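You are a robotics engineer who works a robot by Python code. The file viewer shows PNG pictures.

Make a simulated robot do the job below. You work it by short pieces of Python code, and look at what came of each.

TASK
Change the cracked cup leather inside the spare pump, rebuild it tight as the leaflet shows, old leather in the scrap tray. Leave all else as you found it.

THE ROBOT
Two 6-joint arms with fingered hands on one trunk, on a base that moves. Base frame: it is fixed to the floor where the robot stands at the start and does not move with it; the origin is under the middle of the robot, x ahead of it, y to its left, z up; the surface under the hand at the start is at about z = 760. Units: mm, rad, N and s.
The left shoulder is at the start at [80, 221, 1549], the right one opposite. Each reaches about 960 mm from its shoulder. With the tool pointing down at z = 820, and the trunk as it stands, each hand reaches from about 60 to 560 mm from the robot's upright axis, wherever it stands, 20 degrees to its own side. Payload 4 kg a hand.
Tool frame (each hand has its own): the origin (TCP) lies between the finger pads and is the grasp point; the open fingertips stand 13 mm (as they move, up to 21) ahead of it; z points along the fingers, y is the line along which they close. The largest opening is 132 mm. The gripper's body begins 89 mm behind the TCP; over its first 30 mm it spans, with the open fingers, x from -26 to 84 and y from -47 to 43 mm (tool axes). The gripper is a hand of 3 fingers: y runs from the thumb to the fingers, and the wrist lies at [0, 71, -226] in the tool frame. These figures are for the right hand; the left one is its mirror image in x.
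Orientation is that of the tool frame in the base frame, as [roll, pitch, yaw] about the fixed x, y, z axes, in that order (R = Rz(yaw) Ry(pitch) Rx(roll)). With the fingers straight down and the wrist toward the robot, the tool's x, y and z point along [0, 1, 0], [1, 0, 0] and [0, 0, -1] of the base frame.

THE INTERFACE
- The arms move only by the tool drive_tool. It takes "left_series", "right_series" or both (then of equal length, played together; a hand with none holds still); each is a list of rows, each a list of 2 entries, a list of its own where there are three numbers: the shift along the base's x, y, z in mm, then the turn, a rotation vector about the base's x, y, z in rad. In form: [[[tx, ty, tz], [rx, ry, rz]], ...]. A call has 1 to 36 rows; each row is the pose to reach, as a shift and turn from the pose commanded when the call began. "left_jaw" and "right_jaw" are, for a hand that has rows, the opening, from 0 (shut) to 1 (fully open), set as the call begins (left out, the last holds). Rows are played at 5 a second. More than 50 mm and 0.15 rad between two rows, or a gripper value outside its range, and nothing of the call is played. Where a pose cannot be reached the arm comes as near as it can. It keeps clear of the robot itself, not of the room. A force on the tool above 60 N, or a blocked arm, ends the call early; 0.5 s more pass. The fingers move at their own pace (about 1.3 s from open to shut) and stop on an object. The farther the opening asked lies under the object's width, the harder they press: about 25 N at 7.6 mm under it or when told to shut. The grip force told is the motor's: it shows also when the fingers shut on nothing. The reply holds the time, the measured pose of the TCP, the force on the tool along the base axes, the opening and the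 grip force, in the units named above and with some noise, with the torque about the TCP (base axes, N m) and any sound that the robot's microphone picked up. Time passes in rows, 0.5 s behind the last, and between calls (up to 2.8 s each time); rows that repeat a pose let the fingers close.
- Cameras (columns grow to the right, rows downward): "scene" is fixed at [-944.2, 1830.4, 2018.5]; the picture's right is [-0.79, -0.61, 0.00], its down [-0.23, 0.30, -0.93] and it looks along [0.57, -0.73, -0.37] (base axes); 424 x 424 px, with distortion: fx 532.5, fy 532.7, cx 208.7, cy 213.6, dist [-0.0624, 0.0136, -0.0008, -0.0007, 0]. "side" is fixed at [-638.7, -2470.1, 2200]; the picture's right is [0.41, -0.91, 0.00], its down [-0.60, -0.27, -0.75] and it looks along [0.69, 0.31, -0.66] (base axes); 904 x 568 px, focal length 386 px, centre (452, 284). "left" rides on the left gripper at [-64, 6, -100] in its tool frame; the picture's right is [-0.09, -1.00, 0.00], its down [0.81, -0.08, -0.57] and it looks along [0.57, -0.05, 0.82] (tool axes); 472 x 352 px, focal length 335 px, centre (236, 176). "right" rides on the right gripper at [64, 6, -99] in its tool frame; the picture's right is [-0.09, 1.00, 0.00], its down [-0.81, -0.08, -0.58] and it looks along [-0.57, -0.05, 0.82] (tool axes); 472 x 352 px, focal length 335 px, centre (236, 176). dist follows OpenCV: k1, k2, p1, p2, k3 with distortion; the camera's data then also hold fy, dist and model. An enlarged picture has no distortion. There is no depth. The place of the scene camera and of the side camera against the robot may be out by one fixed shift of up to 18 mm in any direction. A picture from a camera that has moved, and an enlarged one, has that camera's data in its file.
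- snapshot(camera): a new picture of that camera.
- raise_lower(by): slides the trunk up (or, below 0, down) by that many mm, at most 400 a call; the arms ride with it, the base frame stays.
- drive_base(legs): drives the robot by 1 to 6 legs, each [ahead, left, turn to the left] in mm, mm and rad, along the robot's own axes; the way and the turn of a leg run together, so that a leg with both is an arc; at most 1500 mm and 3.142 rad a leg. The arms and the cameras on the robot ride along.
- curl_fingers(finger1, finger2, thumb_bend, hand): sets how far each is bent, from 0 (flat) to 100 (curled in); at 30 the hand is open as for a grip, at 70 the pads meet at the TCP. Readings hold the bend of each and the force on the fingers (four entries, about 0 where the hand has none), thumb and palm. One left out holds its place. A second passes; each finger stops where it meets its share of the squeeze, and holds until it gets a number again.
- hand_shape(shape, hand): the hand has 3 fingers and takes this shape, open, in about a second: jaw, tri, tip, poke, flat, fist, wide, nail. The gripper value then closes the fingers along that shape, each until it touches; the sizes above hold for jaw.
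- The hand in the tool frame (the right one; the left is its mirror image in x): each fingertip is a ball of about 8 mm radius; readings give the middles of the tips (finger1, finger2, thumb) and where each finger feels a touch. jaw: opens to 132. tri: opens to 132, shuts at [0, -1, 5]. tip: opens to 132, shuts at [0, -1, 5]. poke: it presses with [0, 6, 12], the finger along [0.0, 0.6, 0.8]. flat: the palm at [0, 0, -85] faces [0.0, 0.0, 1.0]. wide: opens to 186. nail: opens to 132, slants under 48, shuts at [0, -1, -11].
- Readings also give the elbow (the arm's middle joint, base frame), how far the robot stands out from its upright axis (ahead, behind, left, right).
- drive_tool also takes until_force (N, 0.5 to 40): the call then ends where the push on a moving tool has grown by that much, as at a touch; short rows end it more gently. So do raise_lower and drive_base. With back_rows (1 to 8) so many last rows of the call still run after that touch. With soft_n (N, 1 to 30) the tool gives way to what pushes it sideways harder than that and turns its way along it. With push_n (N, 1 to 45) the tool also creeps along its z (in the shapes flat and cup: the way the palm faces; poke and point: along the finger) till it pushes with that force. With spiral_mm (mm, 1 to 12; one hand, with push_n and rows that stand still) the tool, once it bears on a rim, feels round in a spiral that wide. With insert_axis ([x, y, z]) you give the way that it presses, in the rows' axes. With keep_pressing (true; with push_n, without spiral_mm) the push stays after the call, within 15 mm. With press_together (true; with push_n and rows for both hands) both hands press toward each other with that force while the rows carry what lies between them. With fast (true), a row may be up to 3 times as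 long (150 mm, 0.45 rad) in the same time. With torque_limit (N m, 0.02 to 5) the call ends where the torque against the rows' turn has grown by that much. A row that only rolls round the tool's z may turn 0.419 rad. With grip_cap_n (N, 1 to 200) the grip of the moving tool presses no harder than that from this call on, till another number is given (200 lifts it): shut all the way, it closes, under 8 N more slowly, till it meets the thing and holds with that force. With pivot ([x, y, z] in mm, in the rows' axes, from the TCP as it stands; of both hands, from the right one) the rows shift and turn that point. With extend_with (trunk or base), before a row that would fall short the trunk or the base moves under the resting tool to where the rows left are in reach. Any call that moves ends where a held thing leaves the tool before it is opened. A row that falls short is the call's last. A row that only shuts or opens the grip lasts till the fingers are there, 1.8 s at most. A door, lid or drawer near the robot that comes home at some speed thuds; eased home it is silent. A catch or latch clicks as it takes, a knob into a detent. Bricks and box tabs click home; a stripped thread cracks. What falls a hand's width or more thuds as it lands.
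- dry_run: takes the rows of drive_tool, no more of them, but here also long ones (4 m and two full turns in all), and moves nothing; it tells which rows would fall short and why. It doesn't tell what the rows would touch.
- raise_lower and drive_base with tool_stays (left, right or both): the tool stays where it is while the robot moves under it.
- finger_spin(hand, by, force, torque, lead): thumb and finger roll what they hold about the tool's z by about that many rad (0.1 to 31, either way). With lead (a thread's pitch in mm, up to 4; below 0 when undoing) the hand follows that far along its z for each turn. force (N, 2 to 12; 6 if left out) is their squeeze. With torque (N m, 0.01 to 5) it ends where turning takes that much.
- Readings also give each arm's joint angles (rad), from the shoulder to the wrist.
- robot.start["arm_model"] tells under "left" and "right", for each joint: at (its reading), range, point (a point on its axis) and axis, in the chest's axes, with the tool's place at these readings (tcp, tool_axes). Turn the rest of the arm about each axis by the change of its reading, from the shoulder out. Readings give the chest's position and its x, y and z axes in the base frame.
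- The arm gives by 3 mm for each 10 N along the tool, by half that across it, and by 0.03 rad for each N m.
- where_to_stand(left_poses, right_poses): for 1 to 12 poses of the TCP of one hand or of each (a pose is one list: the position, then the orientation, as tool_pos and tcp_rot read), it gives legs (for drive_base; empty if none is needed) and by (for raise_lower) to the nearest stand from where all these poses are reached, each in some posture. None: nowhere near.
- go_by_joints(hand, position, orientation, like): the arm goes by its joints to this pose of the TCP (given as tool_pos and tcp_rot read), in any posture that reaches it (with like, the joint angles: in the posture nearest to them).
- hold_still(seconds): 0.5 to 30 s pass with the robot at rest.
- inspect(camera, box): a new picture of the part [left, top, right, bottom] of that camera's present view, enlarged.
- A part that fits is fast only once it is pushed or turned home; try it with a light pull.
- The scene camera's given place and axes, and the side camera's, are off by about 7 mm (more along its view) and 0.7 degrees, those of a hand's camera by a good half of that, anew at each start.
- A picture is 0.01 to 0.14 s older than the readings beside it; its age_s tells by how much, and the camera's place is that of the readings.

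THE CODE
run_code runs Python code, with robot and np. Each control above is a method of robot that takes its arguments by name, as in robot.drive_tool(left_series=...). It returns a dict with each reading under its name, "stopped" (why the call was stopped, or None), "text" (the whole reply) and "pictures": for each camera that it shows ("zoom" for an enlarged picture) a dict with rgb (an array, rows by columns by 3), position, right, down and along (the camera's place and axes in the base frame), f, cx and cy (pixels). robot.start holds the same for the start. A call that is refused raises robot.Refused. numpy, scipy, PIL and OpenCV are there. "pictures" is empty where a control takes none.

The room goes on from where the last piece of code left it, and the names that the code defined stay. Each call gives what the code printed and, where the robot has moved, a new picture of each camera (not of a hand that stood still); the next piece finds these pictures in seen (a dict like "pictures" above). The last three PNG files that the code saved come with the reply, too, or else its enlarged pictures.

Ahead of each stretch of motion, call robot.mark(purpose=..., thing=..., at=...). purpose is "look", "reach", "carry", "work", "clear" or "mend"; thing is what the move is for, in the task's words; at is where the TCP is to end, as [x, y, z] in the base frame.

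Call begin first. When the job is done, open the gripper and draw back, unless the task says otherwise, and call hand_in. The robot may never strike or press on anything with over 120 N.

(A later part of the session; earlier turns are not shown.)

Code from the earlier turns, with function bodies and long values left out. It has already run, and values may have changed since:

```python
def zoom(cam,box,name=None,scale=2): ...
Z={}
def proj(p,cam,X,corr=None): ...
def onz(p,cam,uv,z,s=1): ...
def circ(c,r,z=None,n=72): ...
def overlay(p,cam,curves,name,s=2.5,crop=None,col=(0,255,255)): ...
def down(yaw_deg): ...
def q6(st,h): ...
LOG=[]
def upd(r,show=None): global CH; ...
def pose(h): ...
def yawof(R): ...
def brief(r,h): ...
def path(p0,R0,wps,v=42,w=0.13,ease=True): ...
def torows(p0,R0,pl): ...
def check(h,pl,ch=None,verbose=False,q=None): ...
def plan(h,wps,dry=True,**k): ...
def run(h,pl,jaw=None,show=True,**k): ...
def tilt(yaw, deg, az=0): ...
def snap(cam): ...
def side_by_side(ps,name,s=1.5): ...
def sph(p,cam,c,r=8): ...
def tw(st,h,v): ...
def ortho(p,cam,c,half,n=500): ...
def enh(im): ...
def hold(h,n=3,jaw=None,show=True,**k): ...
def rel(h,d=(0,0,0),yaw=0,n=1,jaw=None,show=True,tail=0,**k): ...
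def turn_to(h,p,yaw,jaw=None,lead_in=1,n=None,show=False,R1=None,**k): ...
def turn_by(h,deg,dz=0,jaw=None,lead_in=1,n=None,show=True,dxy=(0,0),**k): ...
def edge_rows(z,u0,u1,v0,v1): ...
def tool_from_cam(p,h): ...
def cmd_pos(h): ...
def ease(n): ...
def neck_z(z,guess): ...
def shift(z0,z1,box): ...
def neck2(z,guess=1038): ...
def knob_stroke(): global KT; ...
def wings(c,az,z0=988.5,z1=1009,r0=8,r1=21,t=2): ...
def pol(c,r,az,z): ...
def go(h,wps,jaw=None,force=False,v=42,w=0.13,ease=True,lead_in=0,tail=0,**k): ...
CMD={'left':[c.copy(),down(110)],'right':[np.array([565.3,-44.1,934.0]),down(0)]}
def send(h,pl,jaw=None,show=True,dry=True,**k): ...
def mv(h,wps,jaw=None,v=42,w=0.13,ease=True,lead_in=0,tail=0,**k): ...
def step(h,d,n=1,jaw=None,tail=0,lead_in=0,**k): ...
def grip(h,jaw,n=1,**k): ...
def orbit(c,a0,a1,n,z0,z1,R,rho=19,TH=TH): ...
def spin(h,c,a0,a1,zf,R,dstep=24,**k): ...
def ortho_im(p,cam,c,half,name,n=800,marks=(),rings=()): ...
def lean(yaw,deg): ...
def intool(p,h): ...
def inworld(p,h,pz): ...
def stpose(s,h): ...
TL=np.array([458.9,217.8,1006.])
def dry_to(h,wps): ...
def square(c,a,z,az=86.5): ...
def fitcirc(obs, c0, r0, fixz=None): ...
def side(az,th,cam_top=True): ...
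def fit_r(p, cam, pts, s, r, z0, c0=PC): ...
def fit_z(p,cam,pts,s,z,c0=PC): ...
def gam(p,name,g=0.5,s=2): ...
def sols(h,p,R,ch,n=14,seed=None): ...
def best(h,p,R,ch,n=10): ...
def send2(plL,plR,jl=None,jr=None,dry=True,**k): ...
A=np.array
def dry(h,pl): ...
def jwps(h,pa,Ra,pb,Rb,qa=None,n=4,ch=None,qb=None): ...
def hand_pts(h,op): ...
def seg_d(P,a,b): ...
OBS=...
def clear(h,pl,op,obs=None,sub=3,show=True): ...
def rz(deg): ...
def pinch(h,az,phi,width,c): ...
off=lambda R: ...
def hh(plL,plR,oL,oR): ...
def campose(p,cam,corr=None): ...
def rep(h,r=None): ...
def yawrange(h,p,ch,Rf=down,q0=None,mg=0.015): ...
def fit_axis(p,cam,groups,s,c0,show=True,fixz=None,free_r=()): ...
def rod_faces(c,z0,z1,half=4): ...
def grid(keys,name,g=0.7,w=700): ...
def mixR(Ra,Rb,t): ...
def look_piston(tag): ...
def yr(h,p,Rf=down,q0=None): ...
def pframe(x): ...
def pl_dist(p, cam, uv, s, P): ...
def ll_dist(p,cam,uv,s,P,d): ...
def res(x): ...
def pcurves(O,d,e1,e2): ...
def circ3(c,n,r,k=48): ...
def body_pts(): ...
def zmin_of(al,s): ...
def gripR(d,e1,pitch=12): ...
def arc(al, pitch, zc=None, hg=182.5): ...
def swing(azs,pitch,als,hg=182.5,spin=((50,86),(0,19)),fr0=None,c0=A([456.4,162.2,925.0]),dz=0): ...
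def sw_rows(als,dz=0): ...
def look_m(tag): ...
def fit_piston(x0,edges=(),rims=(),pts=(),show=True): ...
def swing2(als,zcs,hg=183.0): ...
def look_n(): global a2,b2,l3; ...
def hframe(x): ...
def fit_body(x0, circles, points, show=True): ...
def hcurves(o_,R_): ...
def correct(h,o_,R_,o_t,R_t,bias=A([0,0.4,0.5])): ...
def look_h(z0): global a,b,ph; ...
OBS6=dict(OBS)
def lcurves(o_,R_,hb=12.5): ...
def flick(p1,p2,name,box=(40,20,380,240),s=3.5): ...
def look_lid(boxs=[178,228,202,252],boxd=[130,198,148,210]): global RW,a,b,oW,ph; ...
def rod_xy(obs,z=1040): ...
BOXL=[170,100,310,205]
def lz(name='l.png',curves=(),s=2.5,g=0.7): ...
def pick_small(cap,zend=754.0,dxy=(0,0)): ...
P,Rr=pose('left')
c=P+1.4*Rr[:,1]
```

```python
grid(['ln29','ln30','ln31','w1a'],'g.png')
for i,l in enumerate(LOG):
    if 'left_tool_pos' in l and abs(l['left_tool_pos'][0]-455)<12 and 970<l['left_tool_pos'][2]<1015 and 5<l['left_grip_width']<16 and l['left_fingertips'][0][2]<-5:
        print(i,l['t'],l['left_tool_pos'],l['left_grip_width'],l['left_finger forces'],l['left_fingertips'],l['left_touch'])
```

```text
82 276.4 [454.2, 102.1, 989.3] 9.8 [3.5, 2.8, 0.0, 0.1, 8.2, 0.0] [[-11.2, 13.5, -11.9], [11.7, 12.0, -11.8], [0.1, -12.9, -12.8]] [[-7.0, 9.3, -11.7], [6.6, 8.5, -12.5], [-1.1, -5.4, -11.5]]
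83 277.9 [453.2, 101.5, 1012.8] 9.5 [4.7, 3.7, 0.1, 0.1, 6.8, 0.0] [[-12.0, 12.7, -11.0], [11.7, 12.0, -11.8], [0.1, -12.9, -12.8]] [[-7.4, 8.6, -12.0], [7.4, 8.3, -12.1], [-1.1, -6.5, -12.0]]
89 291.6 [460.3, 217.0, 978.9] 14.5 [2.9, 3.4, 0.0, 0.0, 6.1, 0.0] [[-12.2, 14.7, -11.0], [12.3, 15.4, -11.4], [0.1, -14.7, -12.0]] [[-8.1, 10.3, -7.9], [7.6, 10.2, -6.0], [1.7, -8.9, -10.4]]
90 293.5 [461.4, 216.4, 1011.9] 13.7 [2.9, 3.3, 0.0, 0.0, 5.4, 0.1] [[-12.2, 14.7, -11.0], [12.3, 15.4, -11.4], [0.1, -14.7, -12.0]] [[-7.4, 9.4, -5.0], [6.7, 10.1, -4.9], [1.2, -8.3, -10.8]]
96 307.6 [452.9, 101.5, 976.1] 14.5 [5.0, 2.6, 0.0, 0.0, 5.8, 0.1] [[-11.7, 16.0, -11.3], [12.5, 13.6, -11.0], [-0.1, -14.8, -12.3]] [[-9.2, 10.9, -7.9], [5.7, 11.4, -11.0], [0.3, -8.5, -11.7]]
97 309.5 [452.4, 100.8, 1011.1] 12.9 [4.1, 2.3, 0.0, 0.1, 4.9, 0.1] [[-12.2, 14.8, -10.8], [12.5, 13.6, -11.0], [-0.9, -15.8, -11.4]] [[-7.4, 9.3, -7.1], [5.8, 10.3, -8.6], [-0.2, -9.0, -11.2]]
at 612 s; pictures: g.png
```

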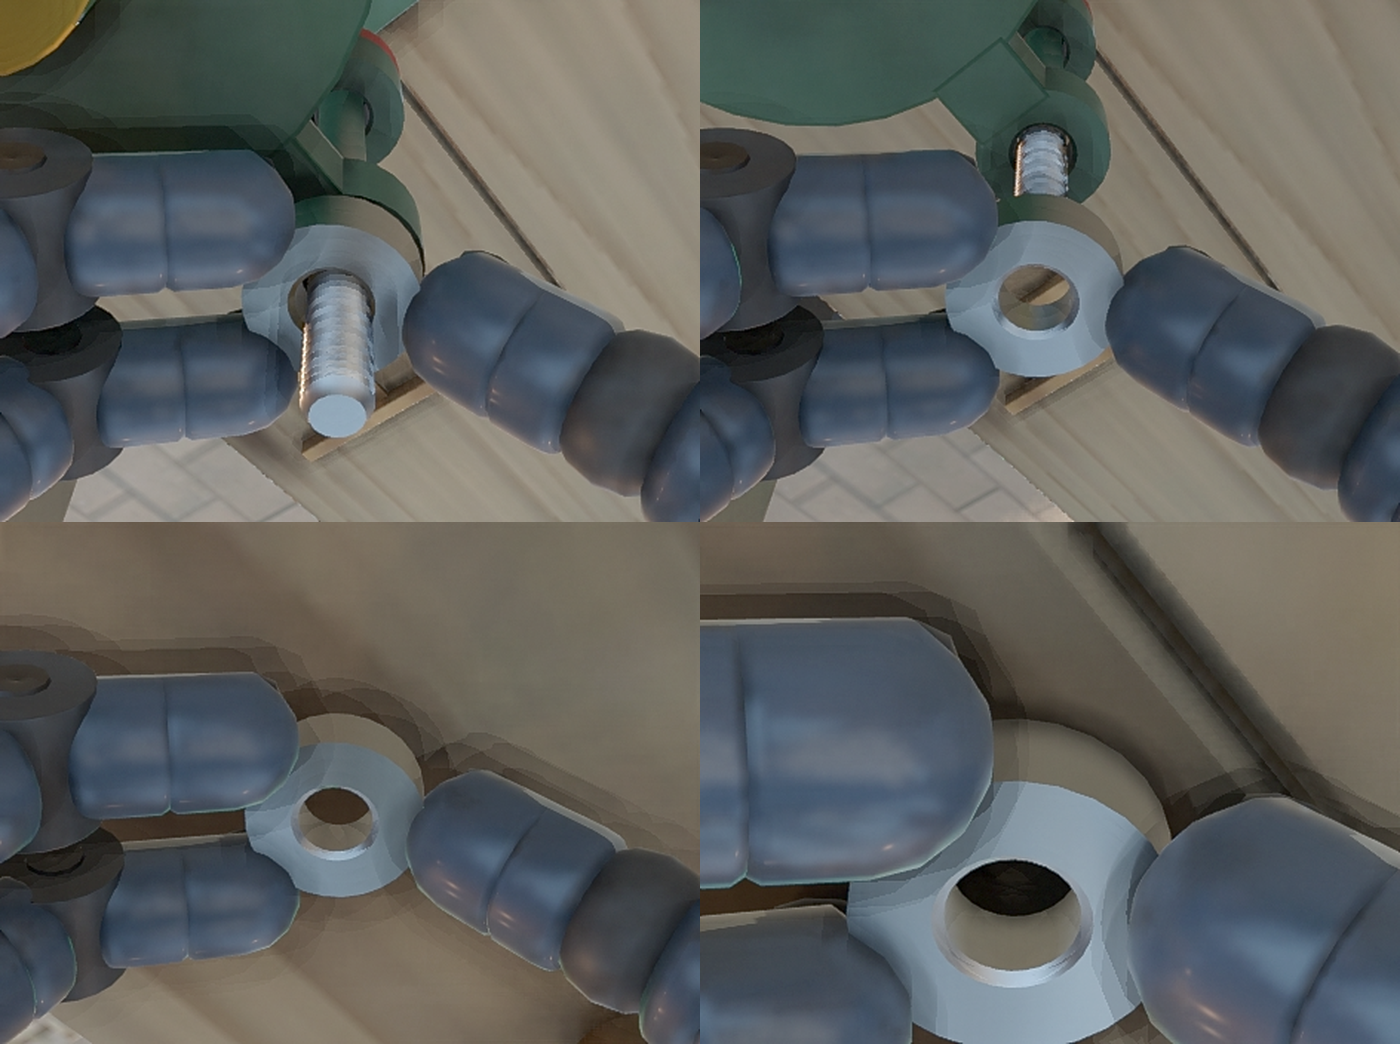

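```python
robot.mark(purpose='carry',thing='washer',at=[458.9,217.8,977])
r=step('left',(0,0,32),n=4)
rep('left')
BOXW=[175,100,315,205]
Z['w1b']=zoom('left',[130,80,340,237]); gam(Z['w1b'],'l.png',0.7,2)
```

```text
t=613.2 p=[436.3 437.6 789.4] cmd=[437.42 437.75 789.46] yaw=133.0 dR=[ 0.43  0.01 -0.05] F=[0.3, 0.2, -0.1] Fm=None T=[-0.02, 0.0, -0.02] w=9.7 ff=[1.8, 4.4, 0.0, 0.0, 5.5, 0.0]  
{'bend': [74.0, 71.0, 54.0], 'finger forces': [1.8, 4.4, 0.0, 0.0, 5.5, 0.0], 'fingertips': [[-11.4, 10.3, -11.4], [11.8, 13.4, -11.0], [-0.4, -13.1, -13.1]], 'touch': [[-7.1, 3.9, -4.4], [6.4, 9.3, -3.2], [2.5, -11.6, -2.7]], 'gripper_force': 7.0}
at 613 s; pictures: scene, left, side, l.png
```

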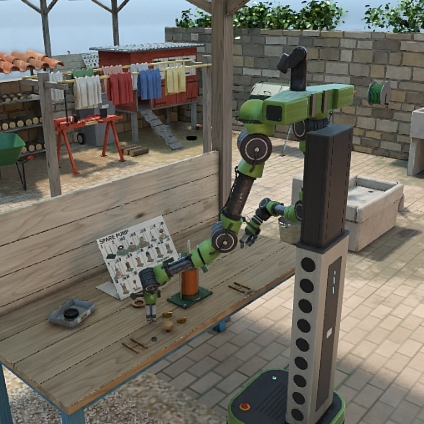

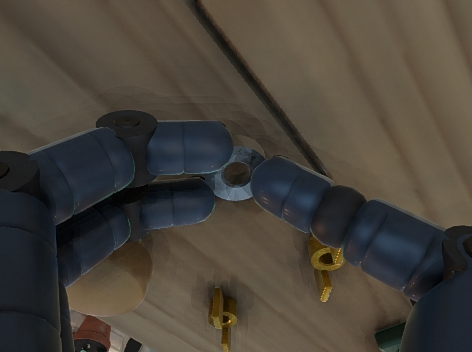

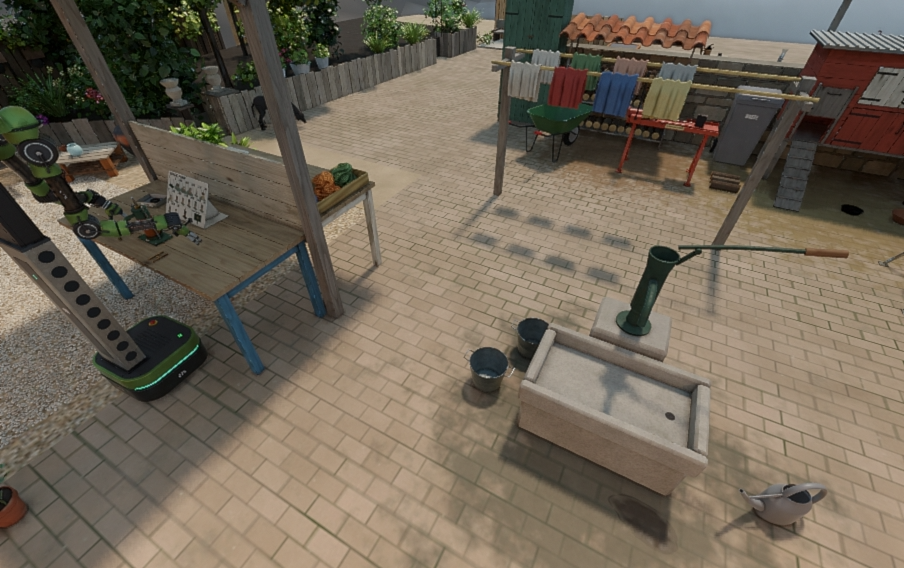

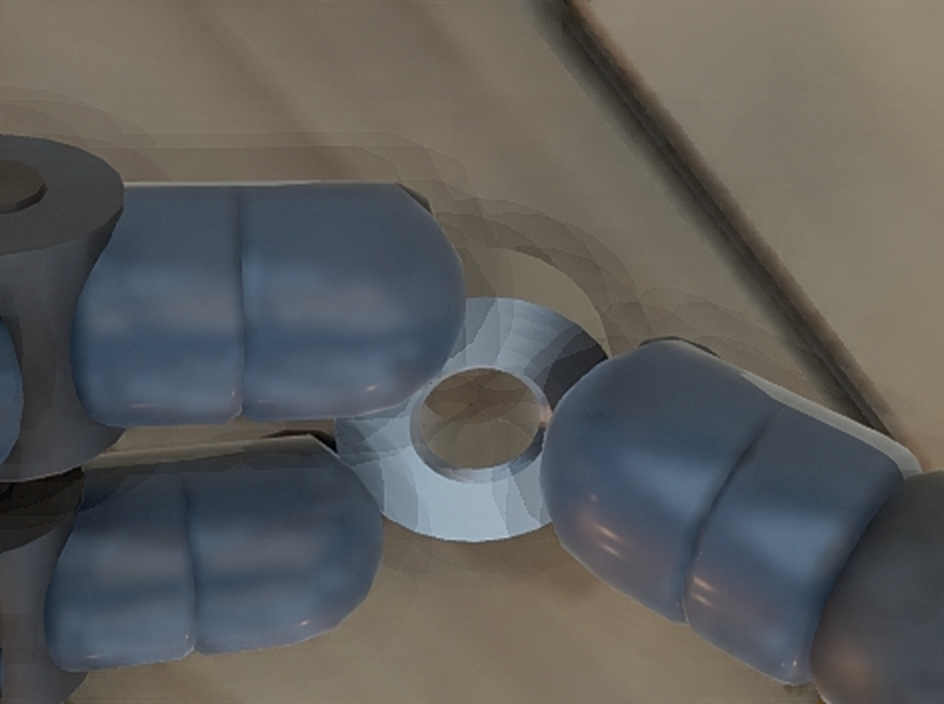

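```python
Z['w1c']=zoom('left',[200,130,275,210]); gam(Z['w1c'],'l.png',0.7,2.5); print(Z['w1c']['rgb'].shape)
rep('left')
```

```text
(352, 472, 3)
{'bend': [74.0, 71.0, 54.0], 'finger forces': [1.8, 4.4, 0.0, 0.0, 5.5, 0.0], 'fingertips': [[-11.4, 10.3, -11.4], [11.8, 13.4, -11.0], [-0.4, -13.1, -13.1]], 'touch': [[-7.1, 3.9, -4.4], [6.4, 9.3, -3.2], [2.5, -11.6, -2.7]], 'gripper_force': 7.0}
at 613 s; pictures: l.png
```

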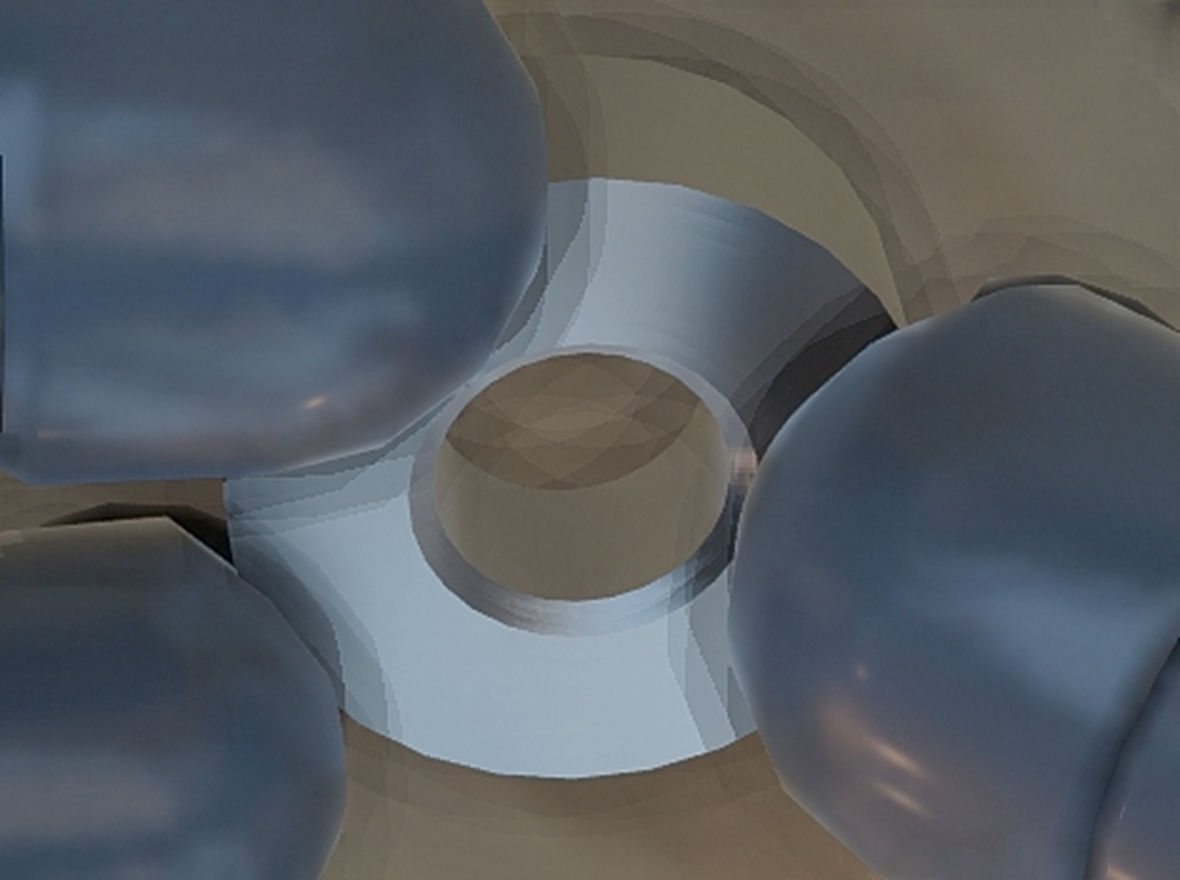

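```python
from scipy.optimize import least_squares
def fit_washer(p,sets,s=2.5,c0=(0,0,-5),ro=11.2):
    P,R=pose('left') if 'pose' not in p else p['pose']
    def model(x):
        c=P+R@x[:3]; n=R@A([x[3],x[4],-1.]); n/=np.linalg.norm(n); return c,n
    def res(x):
        c,n=model(x); out=[]
        for (r,d),pts in sets.items():
            cv=proj(p,'left',circ3(c-n*d,n,r,k=720))*s
            for q in pts: out.append(np.min(np.linalg.norm(cv-A(q),axis=1)))
        return A(out)
    sol=least_squares(res,[*c0,0,0],diff_step=None,x_scale=[1,1,1,.05,.05],jac='3-point')
    c,n=model(sol.x); print('tool',sol.x.round(3),'rms',np.sqrt(np.mean(sol.fun**2)).round(2),'world',c,n,'tilt',np.degrees(np.arccos(n[2])).round(1))
    return sol.x,c,n
sets={(11.2,0):[(600,178),(680,185),(760,210),(830,255),(890,322),(228,490),(232,560),(345,712),(420,755),(500,773),(570,778),(660,768),(750,738)],
(4.8,0.8):[(435,490),(715,420),(727,470),(705,540),(650,585),(570,601),(500,585),(450,540),(590,353)],
(11.2,7.5):[(525,57),(620,58),(720,85),(800,125),(850,180),(890,260)]}
x,c,n=fit_washer(Z['w1c'],sets)
overlay(Z['w1c'],'left',[circ3(c,n,11.2),circ3(c-n*7.5,n,11.2),circ3(c-n*.8,n,4.8),circ3(c-n*6.7,n,4.8)],'l.png')
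```

```text
tool [ 1.62 -1.26 -5.36 -0.03 -0.06] rms 3.86 world [435.97 435.54 794.74] [ 0.06 -0.03  1.  ] tilt 4.1
at 613 s; pictures: l.png
```

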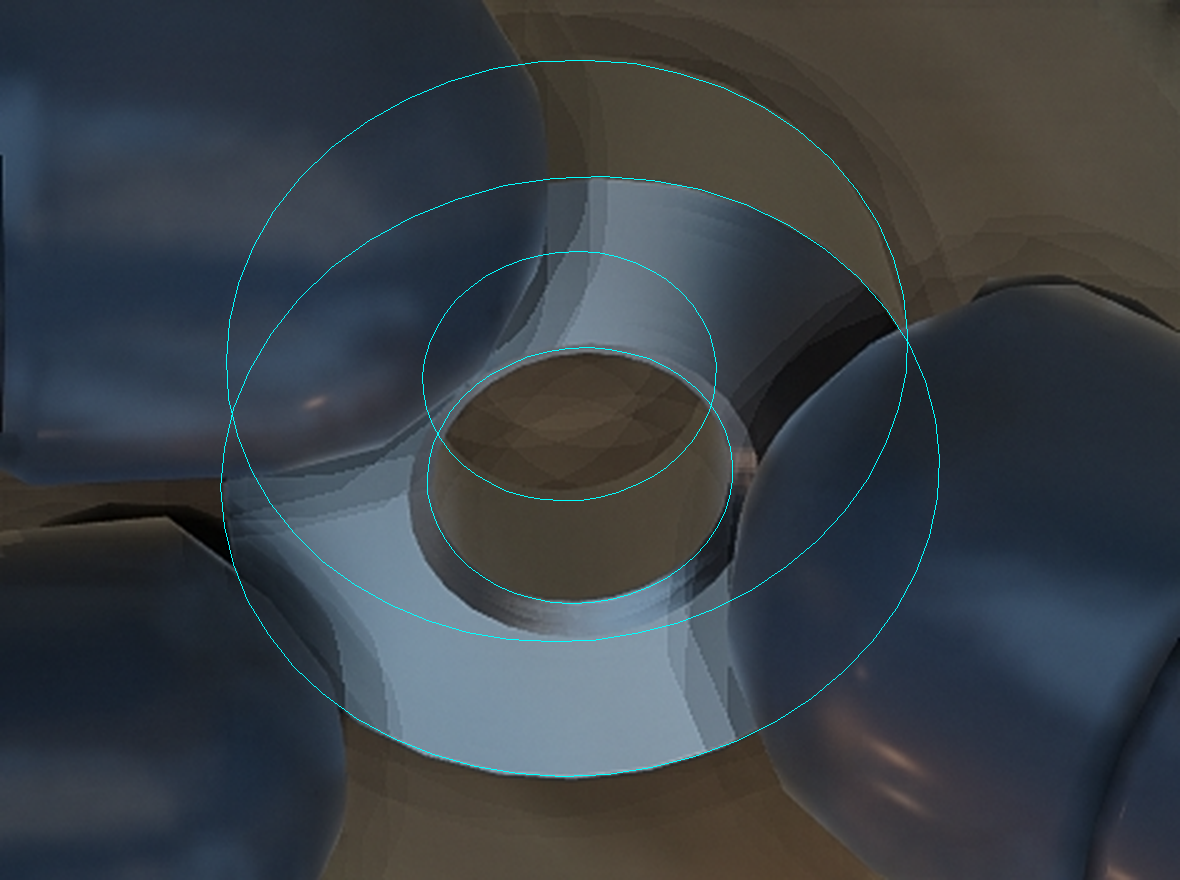

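```python
r=upd(robot.hold_still(seconds=2.0),'left'); rep('left')
Z['w1d']=zoom('left',[200,130,275,210]); 
overlay(Z['w1d'],'left',[circ3(pose('left')[0]+pose('left')[1]@x[:3],n,11.2),circ3(pose('left')[0]+pose('left')[1]@x[:3]-n*.8,n,4.8)],'l.png')
```

```text
t=615.2 stop=None p=[436.5 437.3 789.6] yaw=133.1 z=[-0.    0.01 -1.  ] F=[0.0, -0.2, 0.4] T=[0.02, -0.03, -0.04] w=9.7 gf=6.5 ff=[1.8, 4.4, 0.1, 0.0, 5.5, 0.0] q=[ 0.71  0.2   0.96  0.75 -1.23  1.31] chz=1550.6 []
{'bend': [74.0, 71.0, 54.0], 'finger forces': [1.8, 4.4, 0.1, 0.0, 5.5, 0.0], 'fingertips': [[-11.4, 10.3, -11.4], [11.8, 13.4, -11.0], [-0.4, -13.1, -13.1]], 'touch': [[-6.8, 4.4, -4.9], [6.9, 9.2, -3.0], [3.2, -11.4, -3.4]], 'gripper_force': 6.5}
at 615 s; pictures: scene, side, l.png
```

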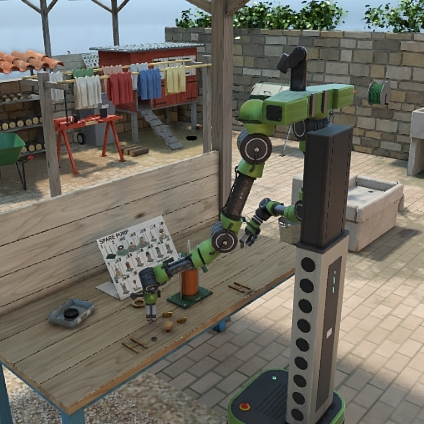

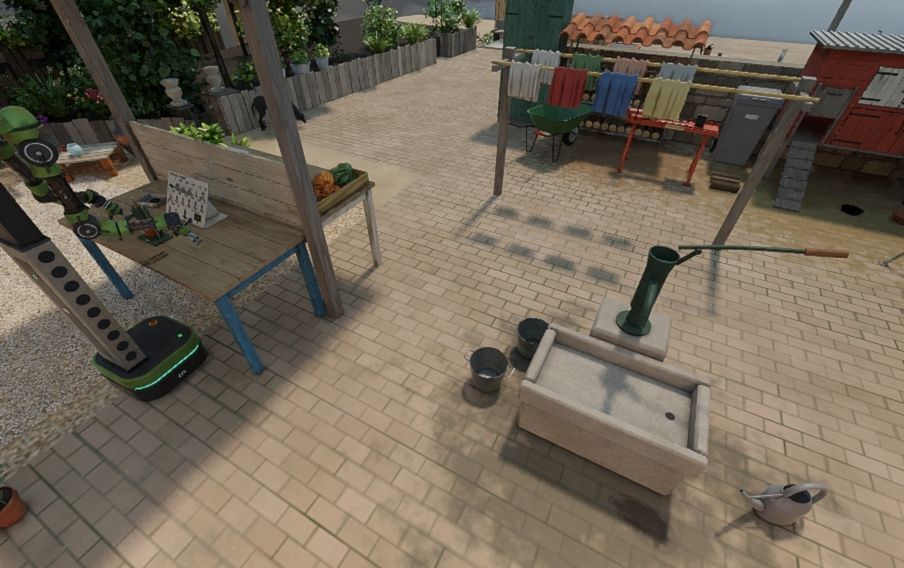

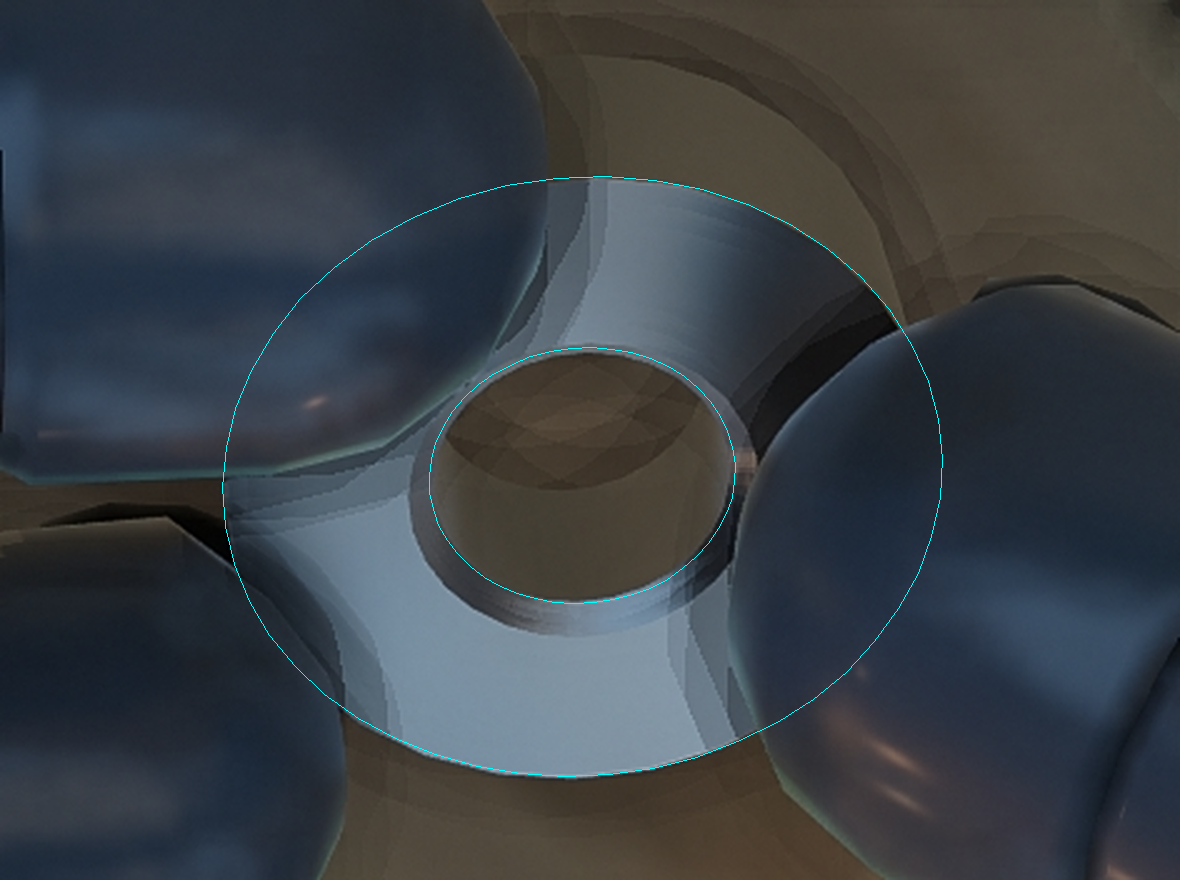

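```python
R133=down(133)
wb=A([1.8,-0.8,2.1]); tgt=A([TL[0],TL[1],0])-R133@wb; tgt[2]=1016
print(tgt)
wps=[((442,425,850),R133),((462,335,985),R133),((461,250,1030),R133),(tgt,R133)]
pl=path(*CMD['left'],wps,v=32)
print(len(pl),dry('left',pl)); clear('left',pl,12,OBS6)
for p,R in pl: print(p)
```

```text
[ 459.67  219.61 1016.  ]
14 ok
{'TL': (1.9, 13), 'TR': (86.9, 13), 'rod': (26.9, 13), 'spout': (68.9, 13), 'spout2': (91.0, 13), 'head': (39.6, 13)} zmin 780.9
[437.87 436.84 796.88]
[439.37 433.03 818.97]
[441.8  425.64 847.9 ]
[445.29 415.28 875.77]
[449.76 401.95 902.22]
[454.41 386.24 927.3 ]
[458.56 368.35 950.96]
[461.41 348.22 972.94]
[461.98 325.7  992.67]
[ 461.79  301.55 1010.39]
[ 461.45  275.18 1024.5 ]
[ 460.9   245.99 1029.65]
[ 459.99  225.77 1020.26]
[ 459.67  219.61 1016.  ]
at 615 s; pictures: scene, side
```

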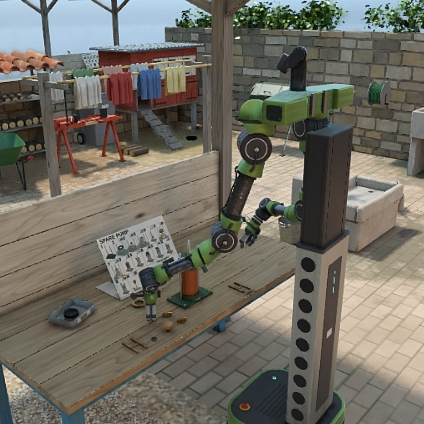

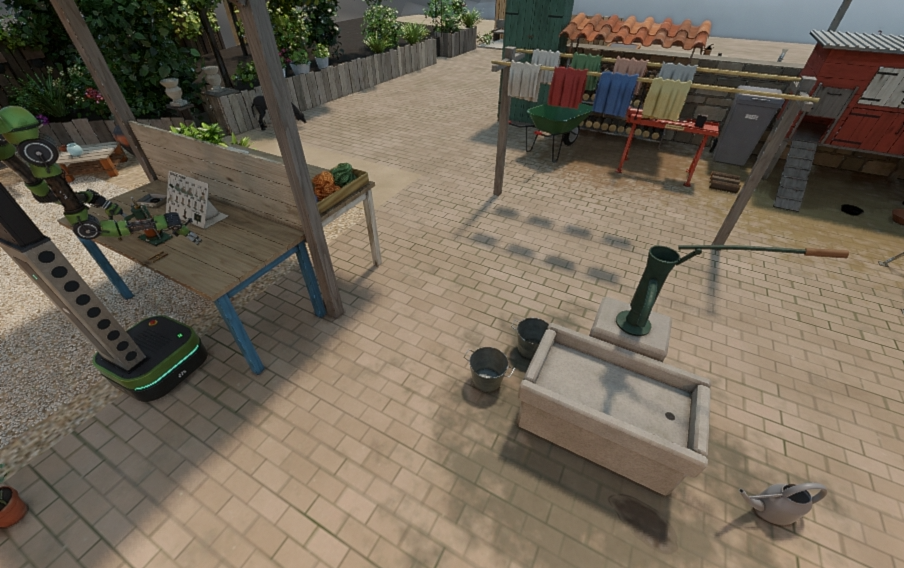

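```python
tgt[2]=1031
wps=[((442,425,850),R133),((462,335,985),R133),((461,255,1034),R133),(tgt,R133)]
r=mv('left',wps,v=32,tail=1); rep('left')
Z['w1e']=zoom('left',[185,85,295,205]); 
P,R=pose('left'); cw=P+R@x[:3]
q=dict(Z['w1e']); q['rgb']=np.clip((q['rgb']/255.)**.7*255,0,255).astype(np.uint8)
overlay(q,'left',[circ3(cw,n,11.2),circ(TL,3,1006),circ(TL,4,1004),circ(TL,4,990),circ(TL,4,978.5)],'l.png')
```

```text
t=618.4 p=[ 460.3  219.  1030.2] cmd=[ 459.67  219.61 1031.  ] yaw=133.0 dR=[ 0.55  0.05 -0.05] F=[0.8, -1.6, 0.6] Fm=None T=[0.01, 0.02, -0.03] w=9.6 ff=[1.1, 4.3, 0.1, 0.0, 4.9, 0.0]  
{'bend': [74.0, 71.0, 54.0], 'finger forces': [1.1, 4.3, 0.1, 0.0, 4.9, 0.0], 'fingertips': [[-11.4, 10.3, -11.4], [11.8, 13.4, -11.0], [-0.4, -13.1, -13.1]], 'touch': [[-7.3, 3.3, -4.2], [7.0, 10.1, -2.4], [3.4, -11.2, -4.0]], 'gripper_force': 6.7}
at 618 s; pictures: scene, left, side, l.png
```

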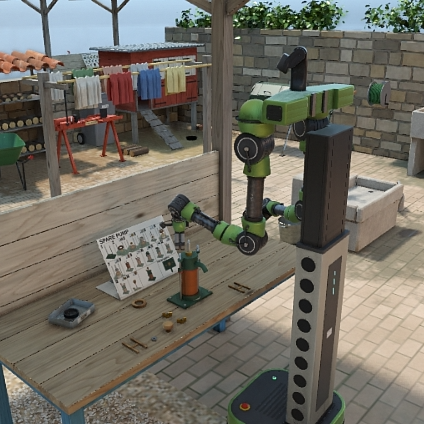

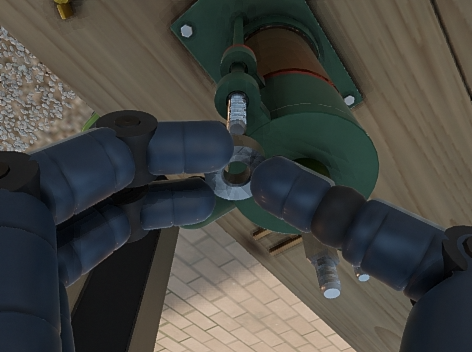

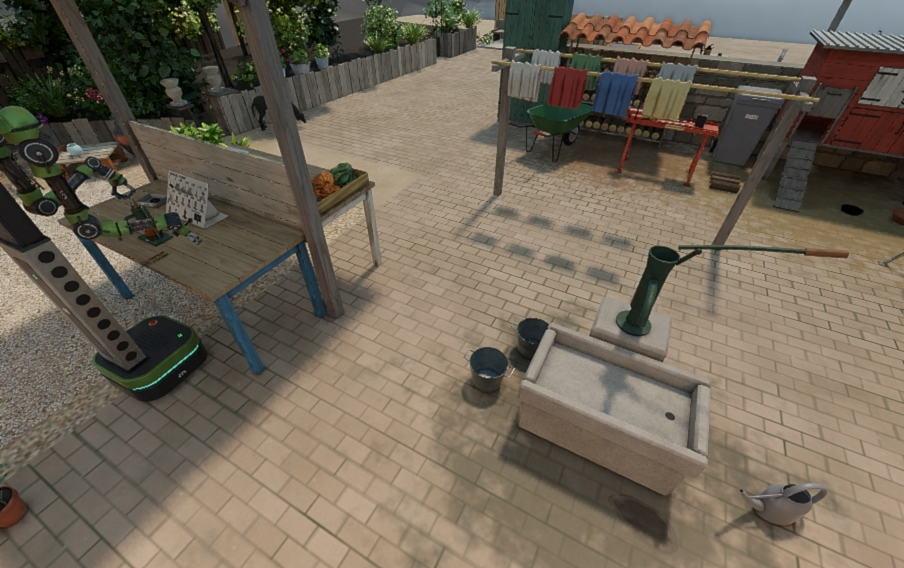

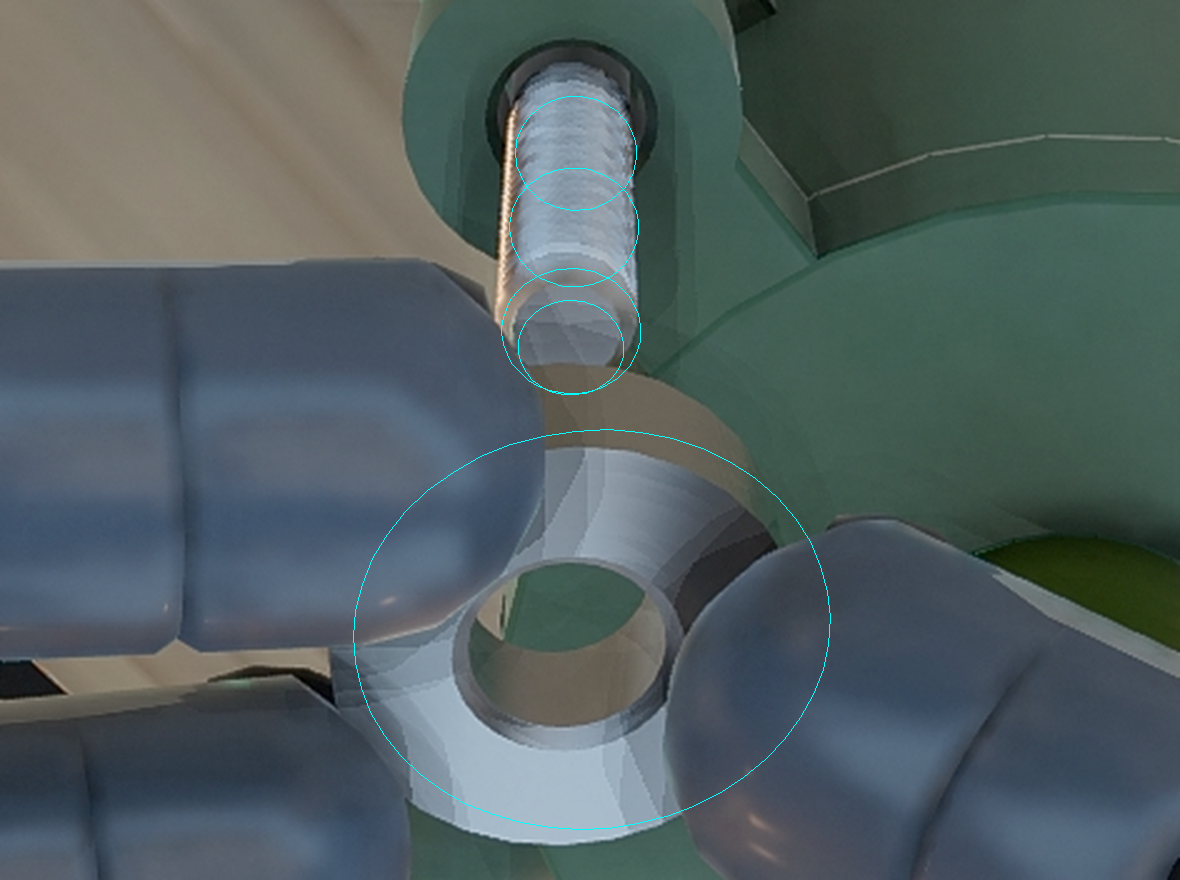

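```python
def pic_pose(p,cam='left'):
    return campose(p,cam)
def fit_ring(p,sets,c0,s=2.5,free_tilt=True,n0=(0,0)):
    def model(x):
        n=A([x[3],x[4],1.]) if free_tilt else A([n0[0],n0[1],1.]); return x[:3],n/np.linalg.norm(n)
    def res(x):
        c,n=model(x); out=[]
        for (r,d),pts in sets.items():
            cv=proj(p,'left',circ3(c-n*d,n,r,k=1440))*s
            for q in pts: out.append(np.min(np.linalg.norm(cv-A(q),axis=1)))
        return A(out)
    sol=least_squares(lambda d:res(A([*c0,*n0])+d),np.zeros(5),x_scale=[1,1,1,.05,.05],jac=lambda d:np.stack([(res(A([*c0,*n0])+d+e)-res(A([*c0,*n0])+d-e))/(2*np.linalg.norm(e)) for e in np.diag([.03,.03,.03,.002,.002])],1))
    c,n=model(A([*c0,*n0])+sol.x); print('rms',np.sqrt(np.mean(sol.fun**2)).round(2),'c',c,'n',n.round(3),'tilt',np.degrees(np.arccos(n[2])).round(1)); return c,n
# washer in the camera frame from the sharp picture
c1,n1=fit_ring(Z['w1c'],sets,(436,435.5,794.7),n0=(0.06,-0.03))
o,Rc=campose(Z['w1c'],'left'); WC=(Rc.T@(c1-o),Rc.T@n1)
def washer_in(p):
    o,Rc=campose(p,'left'); return o+Rc@WC[0],Rc@WC[1]
cw,nw=washer_in(Z['w1e']); wbot=cw-nw*7.5
st=onz(Z['w1e'],'left',(563,338),1006,2.5); ear=onz(Z['w1e'],'left',(572,122),978.5,2.5)
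print('washer top',cw,'bottom',wbot,'stud top',st,'ear',ear)
overlay(q,'left',[circ3(cw,nw,11.2),circ3(wbot,nw,11.2),circ(st,3,1006),circ(st,4,1004),circ(st,4,990),circ(st,4,978.5),circ(st,5.7,978.5),circ(st,11.2,978.5)],'l.png')
```

```text
rms 3.82 c [435.98 435.54 794.75] n [ 0.07 -0.04  1.  ] tilt 4.3
washer top [ 458.83  217.48 1036.54] bottom [ 458.33  217.77 1029.06] stud top [ 458.99  218.59 1006.  ] ear [460.19 219.65 978.5 ]
at 618 s; pictures: l.png
```

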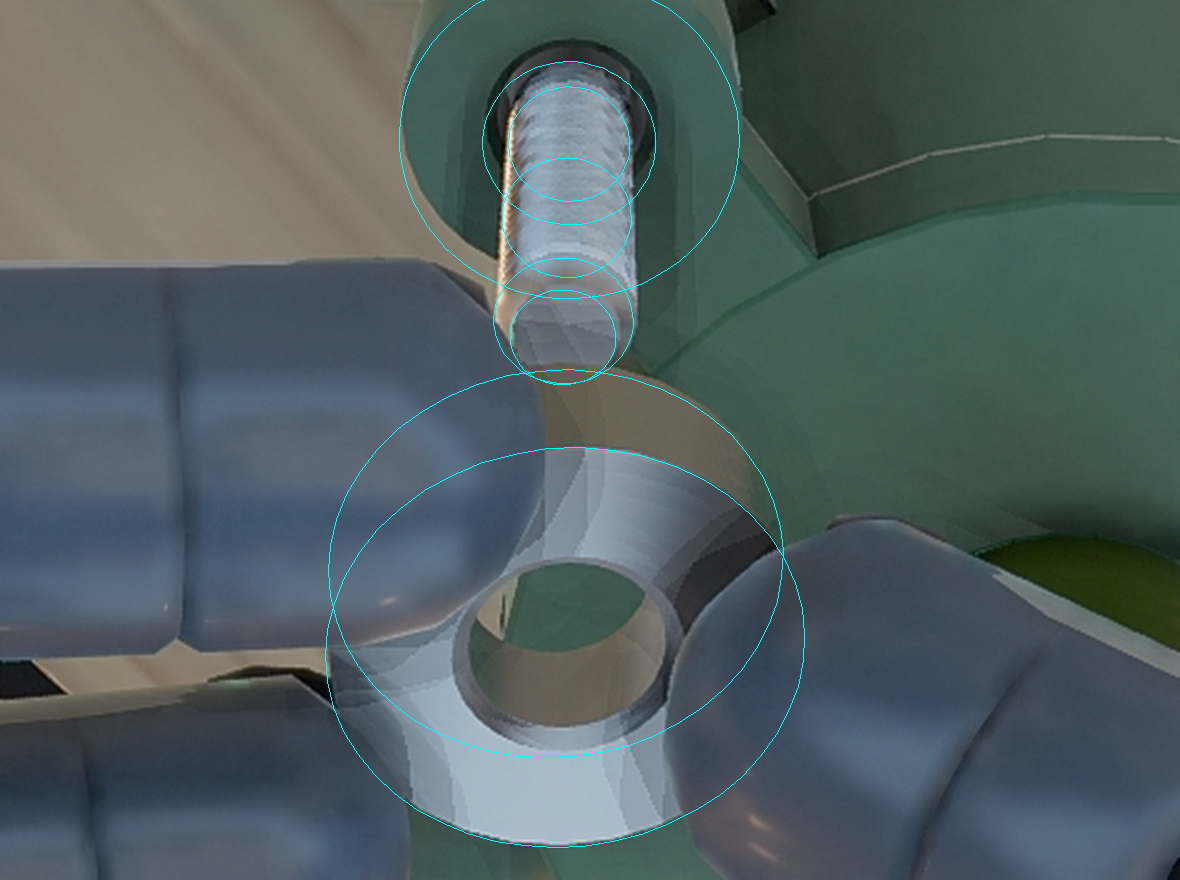

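```python
p0,R0=CMD['left']; p1=p0+A([0.8,0.9,0])
zs=[1023,1016,1012,1008,1004,1000,996,992,988,984,981,979]
r=send('left',[(A([p1[0],p1[1],z]),R0) for z in zs],until_force=2.0); rep('left')
Z['w1f']=zoom('left',[175,105,305,215]); gam(Z['w1f'],'l.png',0.7,2.5)
```

```text
t=620.2 p=[ 460.5  219.7 1010.3] cmd=[ 460.42  220.54 1009.79] yaw=132.9 dR=[ 0.35  0.01 -0.11] F=[0.8, -0.9, -1.1] Fm=None T=[0.03, -0.01, 0.02] w=9.0 ff=[1.3, 4.5, 0.1, 0.1, 5.6, 0.0] STOP stopped in row 6 (left hand): the force on the tool changed by as much 
{'bend': [74.0, 71.0, 54.0], 'finger forces': [1.3, 4.5, 0.1, 0.1, 5.6, 0.0], 'fingertips': [[-11.4, 10.3, -11.4], [11.8, 13.4, -11.0], [-0.4, -13.1, -13.1]], 'touch': [[-6.8, 3.8, -3.7], [7.0, 8.7, -3.5], [2.4, -11.6, -3.0]], 'gripper_force': 7.6}
at 620 s; pictures: scene, left, side, l.png
```

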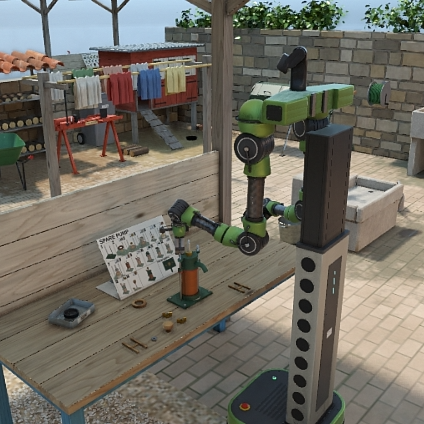

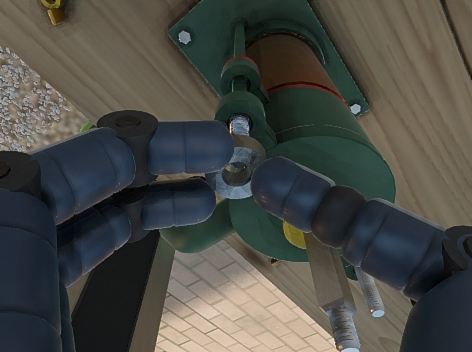

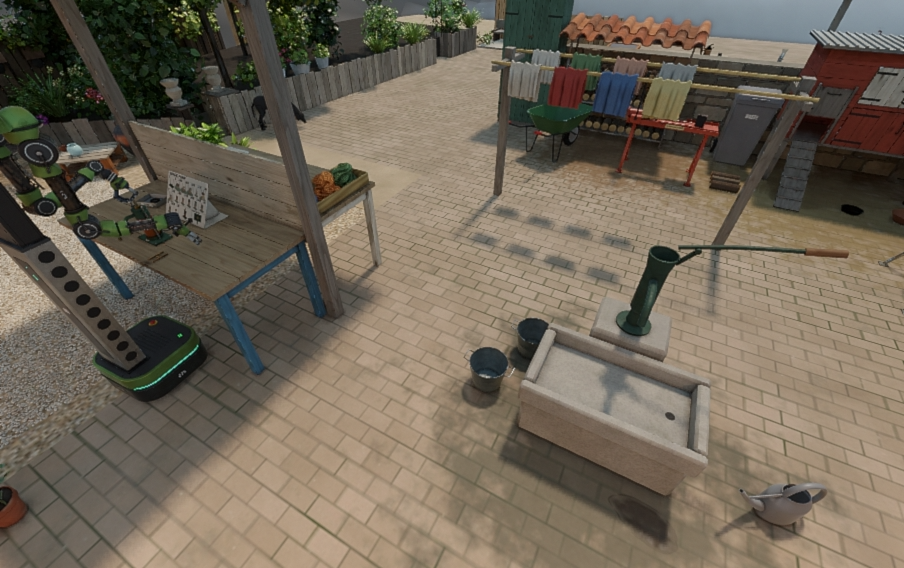

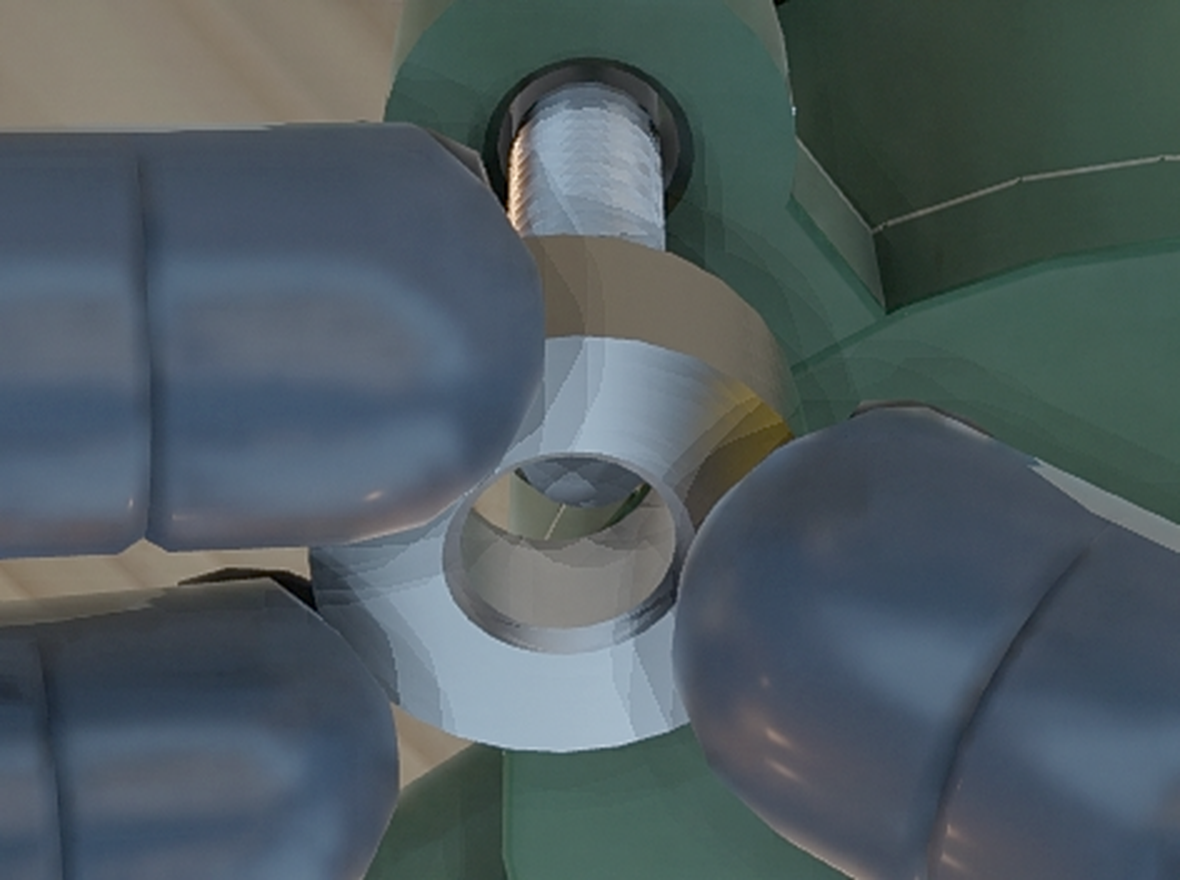

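```python
Z['w1g']=zoom('left',[205,115,275,195]); p=Z['w1g']
cw,nw=washer_in(p); wbot=cw-nw*7.5; print(cw,wbot)
q=dict(p); q['rgb']=np.clip((q['rgb']/255.)**.7*255,0,255).astype(np.uint8)
for zt in (1004,1006,1008):
    print(zt,onz(Z['w1f'],'left',(580,457),zt,2.5)-(campose(Z['w1f'],'left')[0]-campose(p,'left')[0]))
st=onz(Z['w1f'],'left',(580,457),1006,2.5)-(campose(Z['w1f'],'left')[0]-campose(p,'left')[0])
overlay(q,'left',[circ3(cw,nw,11.2),circ3(wbot,nw,11.2),circ3(wbot+nw*.8,nw,4.8),circ(st,3,1006),circ(st,4,1004),circ(st,4,990),circ(st,4,978.5),circ(st,5.7,978.5)],'l.png')
print(LOG[-1]['stopped'])
```

```text
[ 458.64  218.85 1014.46] [ 458.15  219.13 1006.99]
1004 [ 458.08  217.31 1004.  ]
1006 [ 458.94  218.25 1006.  ]
1008 [ 459.79  219.2  1008.  ]
stopped in row 6 (left hand): the force on the tool changed by as much as was asked; the commanded pose now lies on the row's line, as far along as the tool got
at 620 s; pictures: l.png
```

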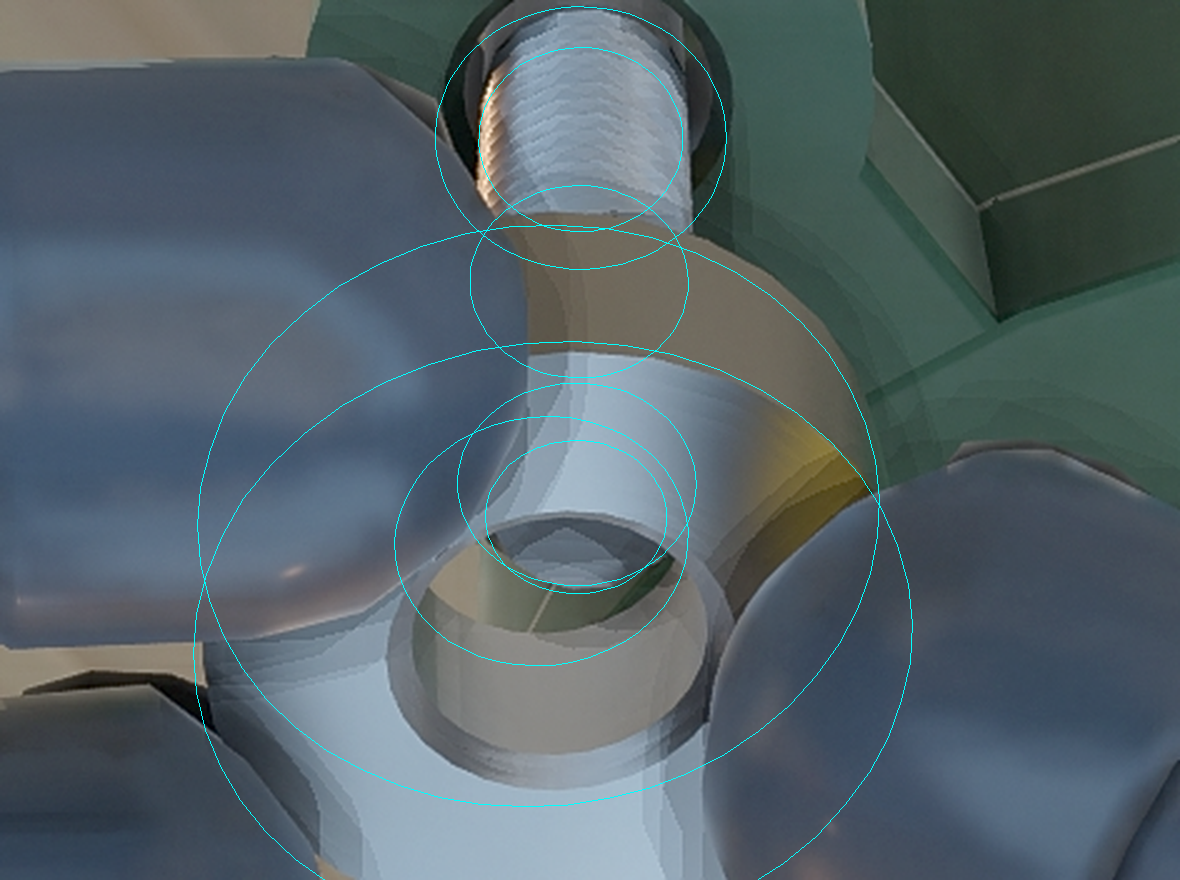

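```python
sets2={(11.2,0):[(570,352),(660,362),(750,390),(820,440),(865,482),(204,645),(210,725),(322,855)],
(4.7,0.8):[(412,650),(430,585),(490,535),(570,516),(650,540),(700,590),(708,640),(690,695),(630,740),(550,754),(470,735),(428,700)],
(4.7,7.3):[(432,585),(480,620),(540,632),(600,620),(650,590)],
(11.2,7.8):[(500,215),(580,211),(690,233),(770,275),(830,330),(865,395)]}
c2,n2=fit_ring(p,sets2,cw,n0=(nw[0],nw[1])); wbot=c2-n2*7.8; print(wbot, pose('left')[0])
overlay(q,'left',[circ3(c2,n2,11.2),circ3(wbot,n2,11.2),circ3(wbot+n2*.5,n2,4.7),circ3(c2-n2*.8,n2,4.7)],'l.png')
for zt in (1004,1005,1006,1007,1008): print(zt,onz(p,'left',(580,512),zt,2.5))
```

```text
rms 2.38 c [ 458.79  218.73 1014.32] n [ 0.01 -0.09  1.  ] tilt 5.3
[ 458.72  219.46 1006.56] [ 460.5  219.7 1010.3]
1004 [ 458.35  217.41 1004.  ]
1005 [ 458.77  217.89 1005.  ]
1006 [ 459.19  218.36 1006.  ]
1007 [ 459.62  218.83 1007.  ]
1008 [ 460.04  219.3  1008.  ]
at 620 s; pictures: l.png
```

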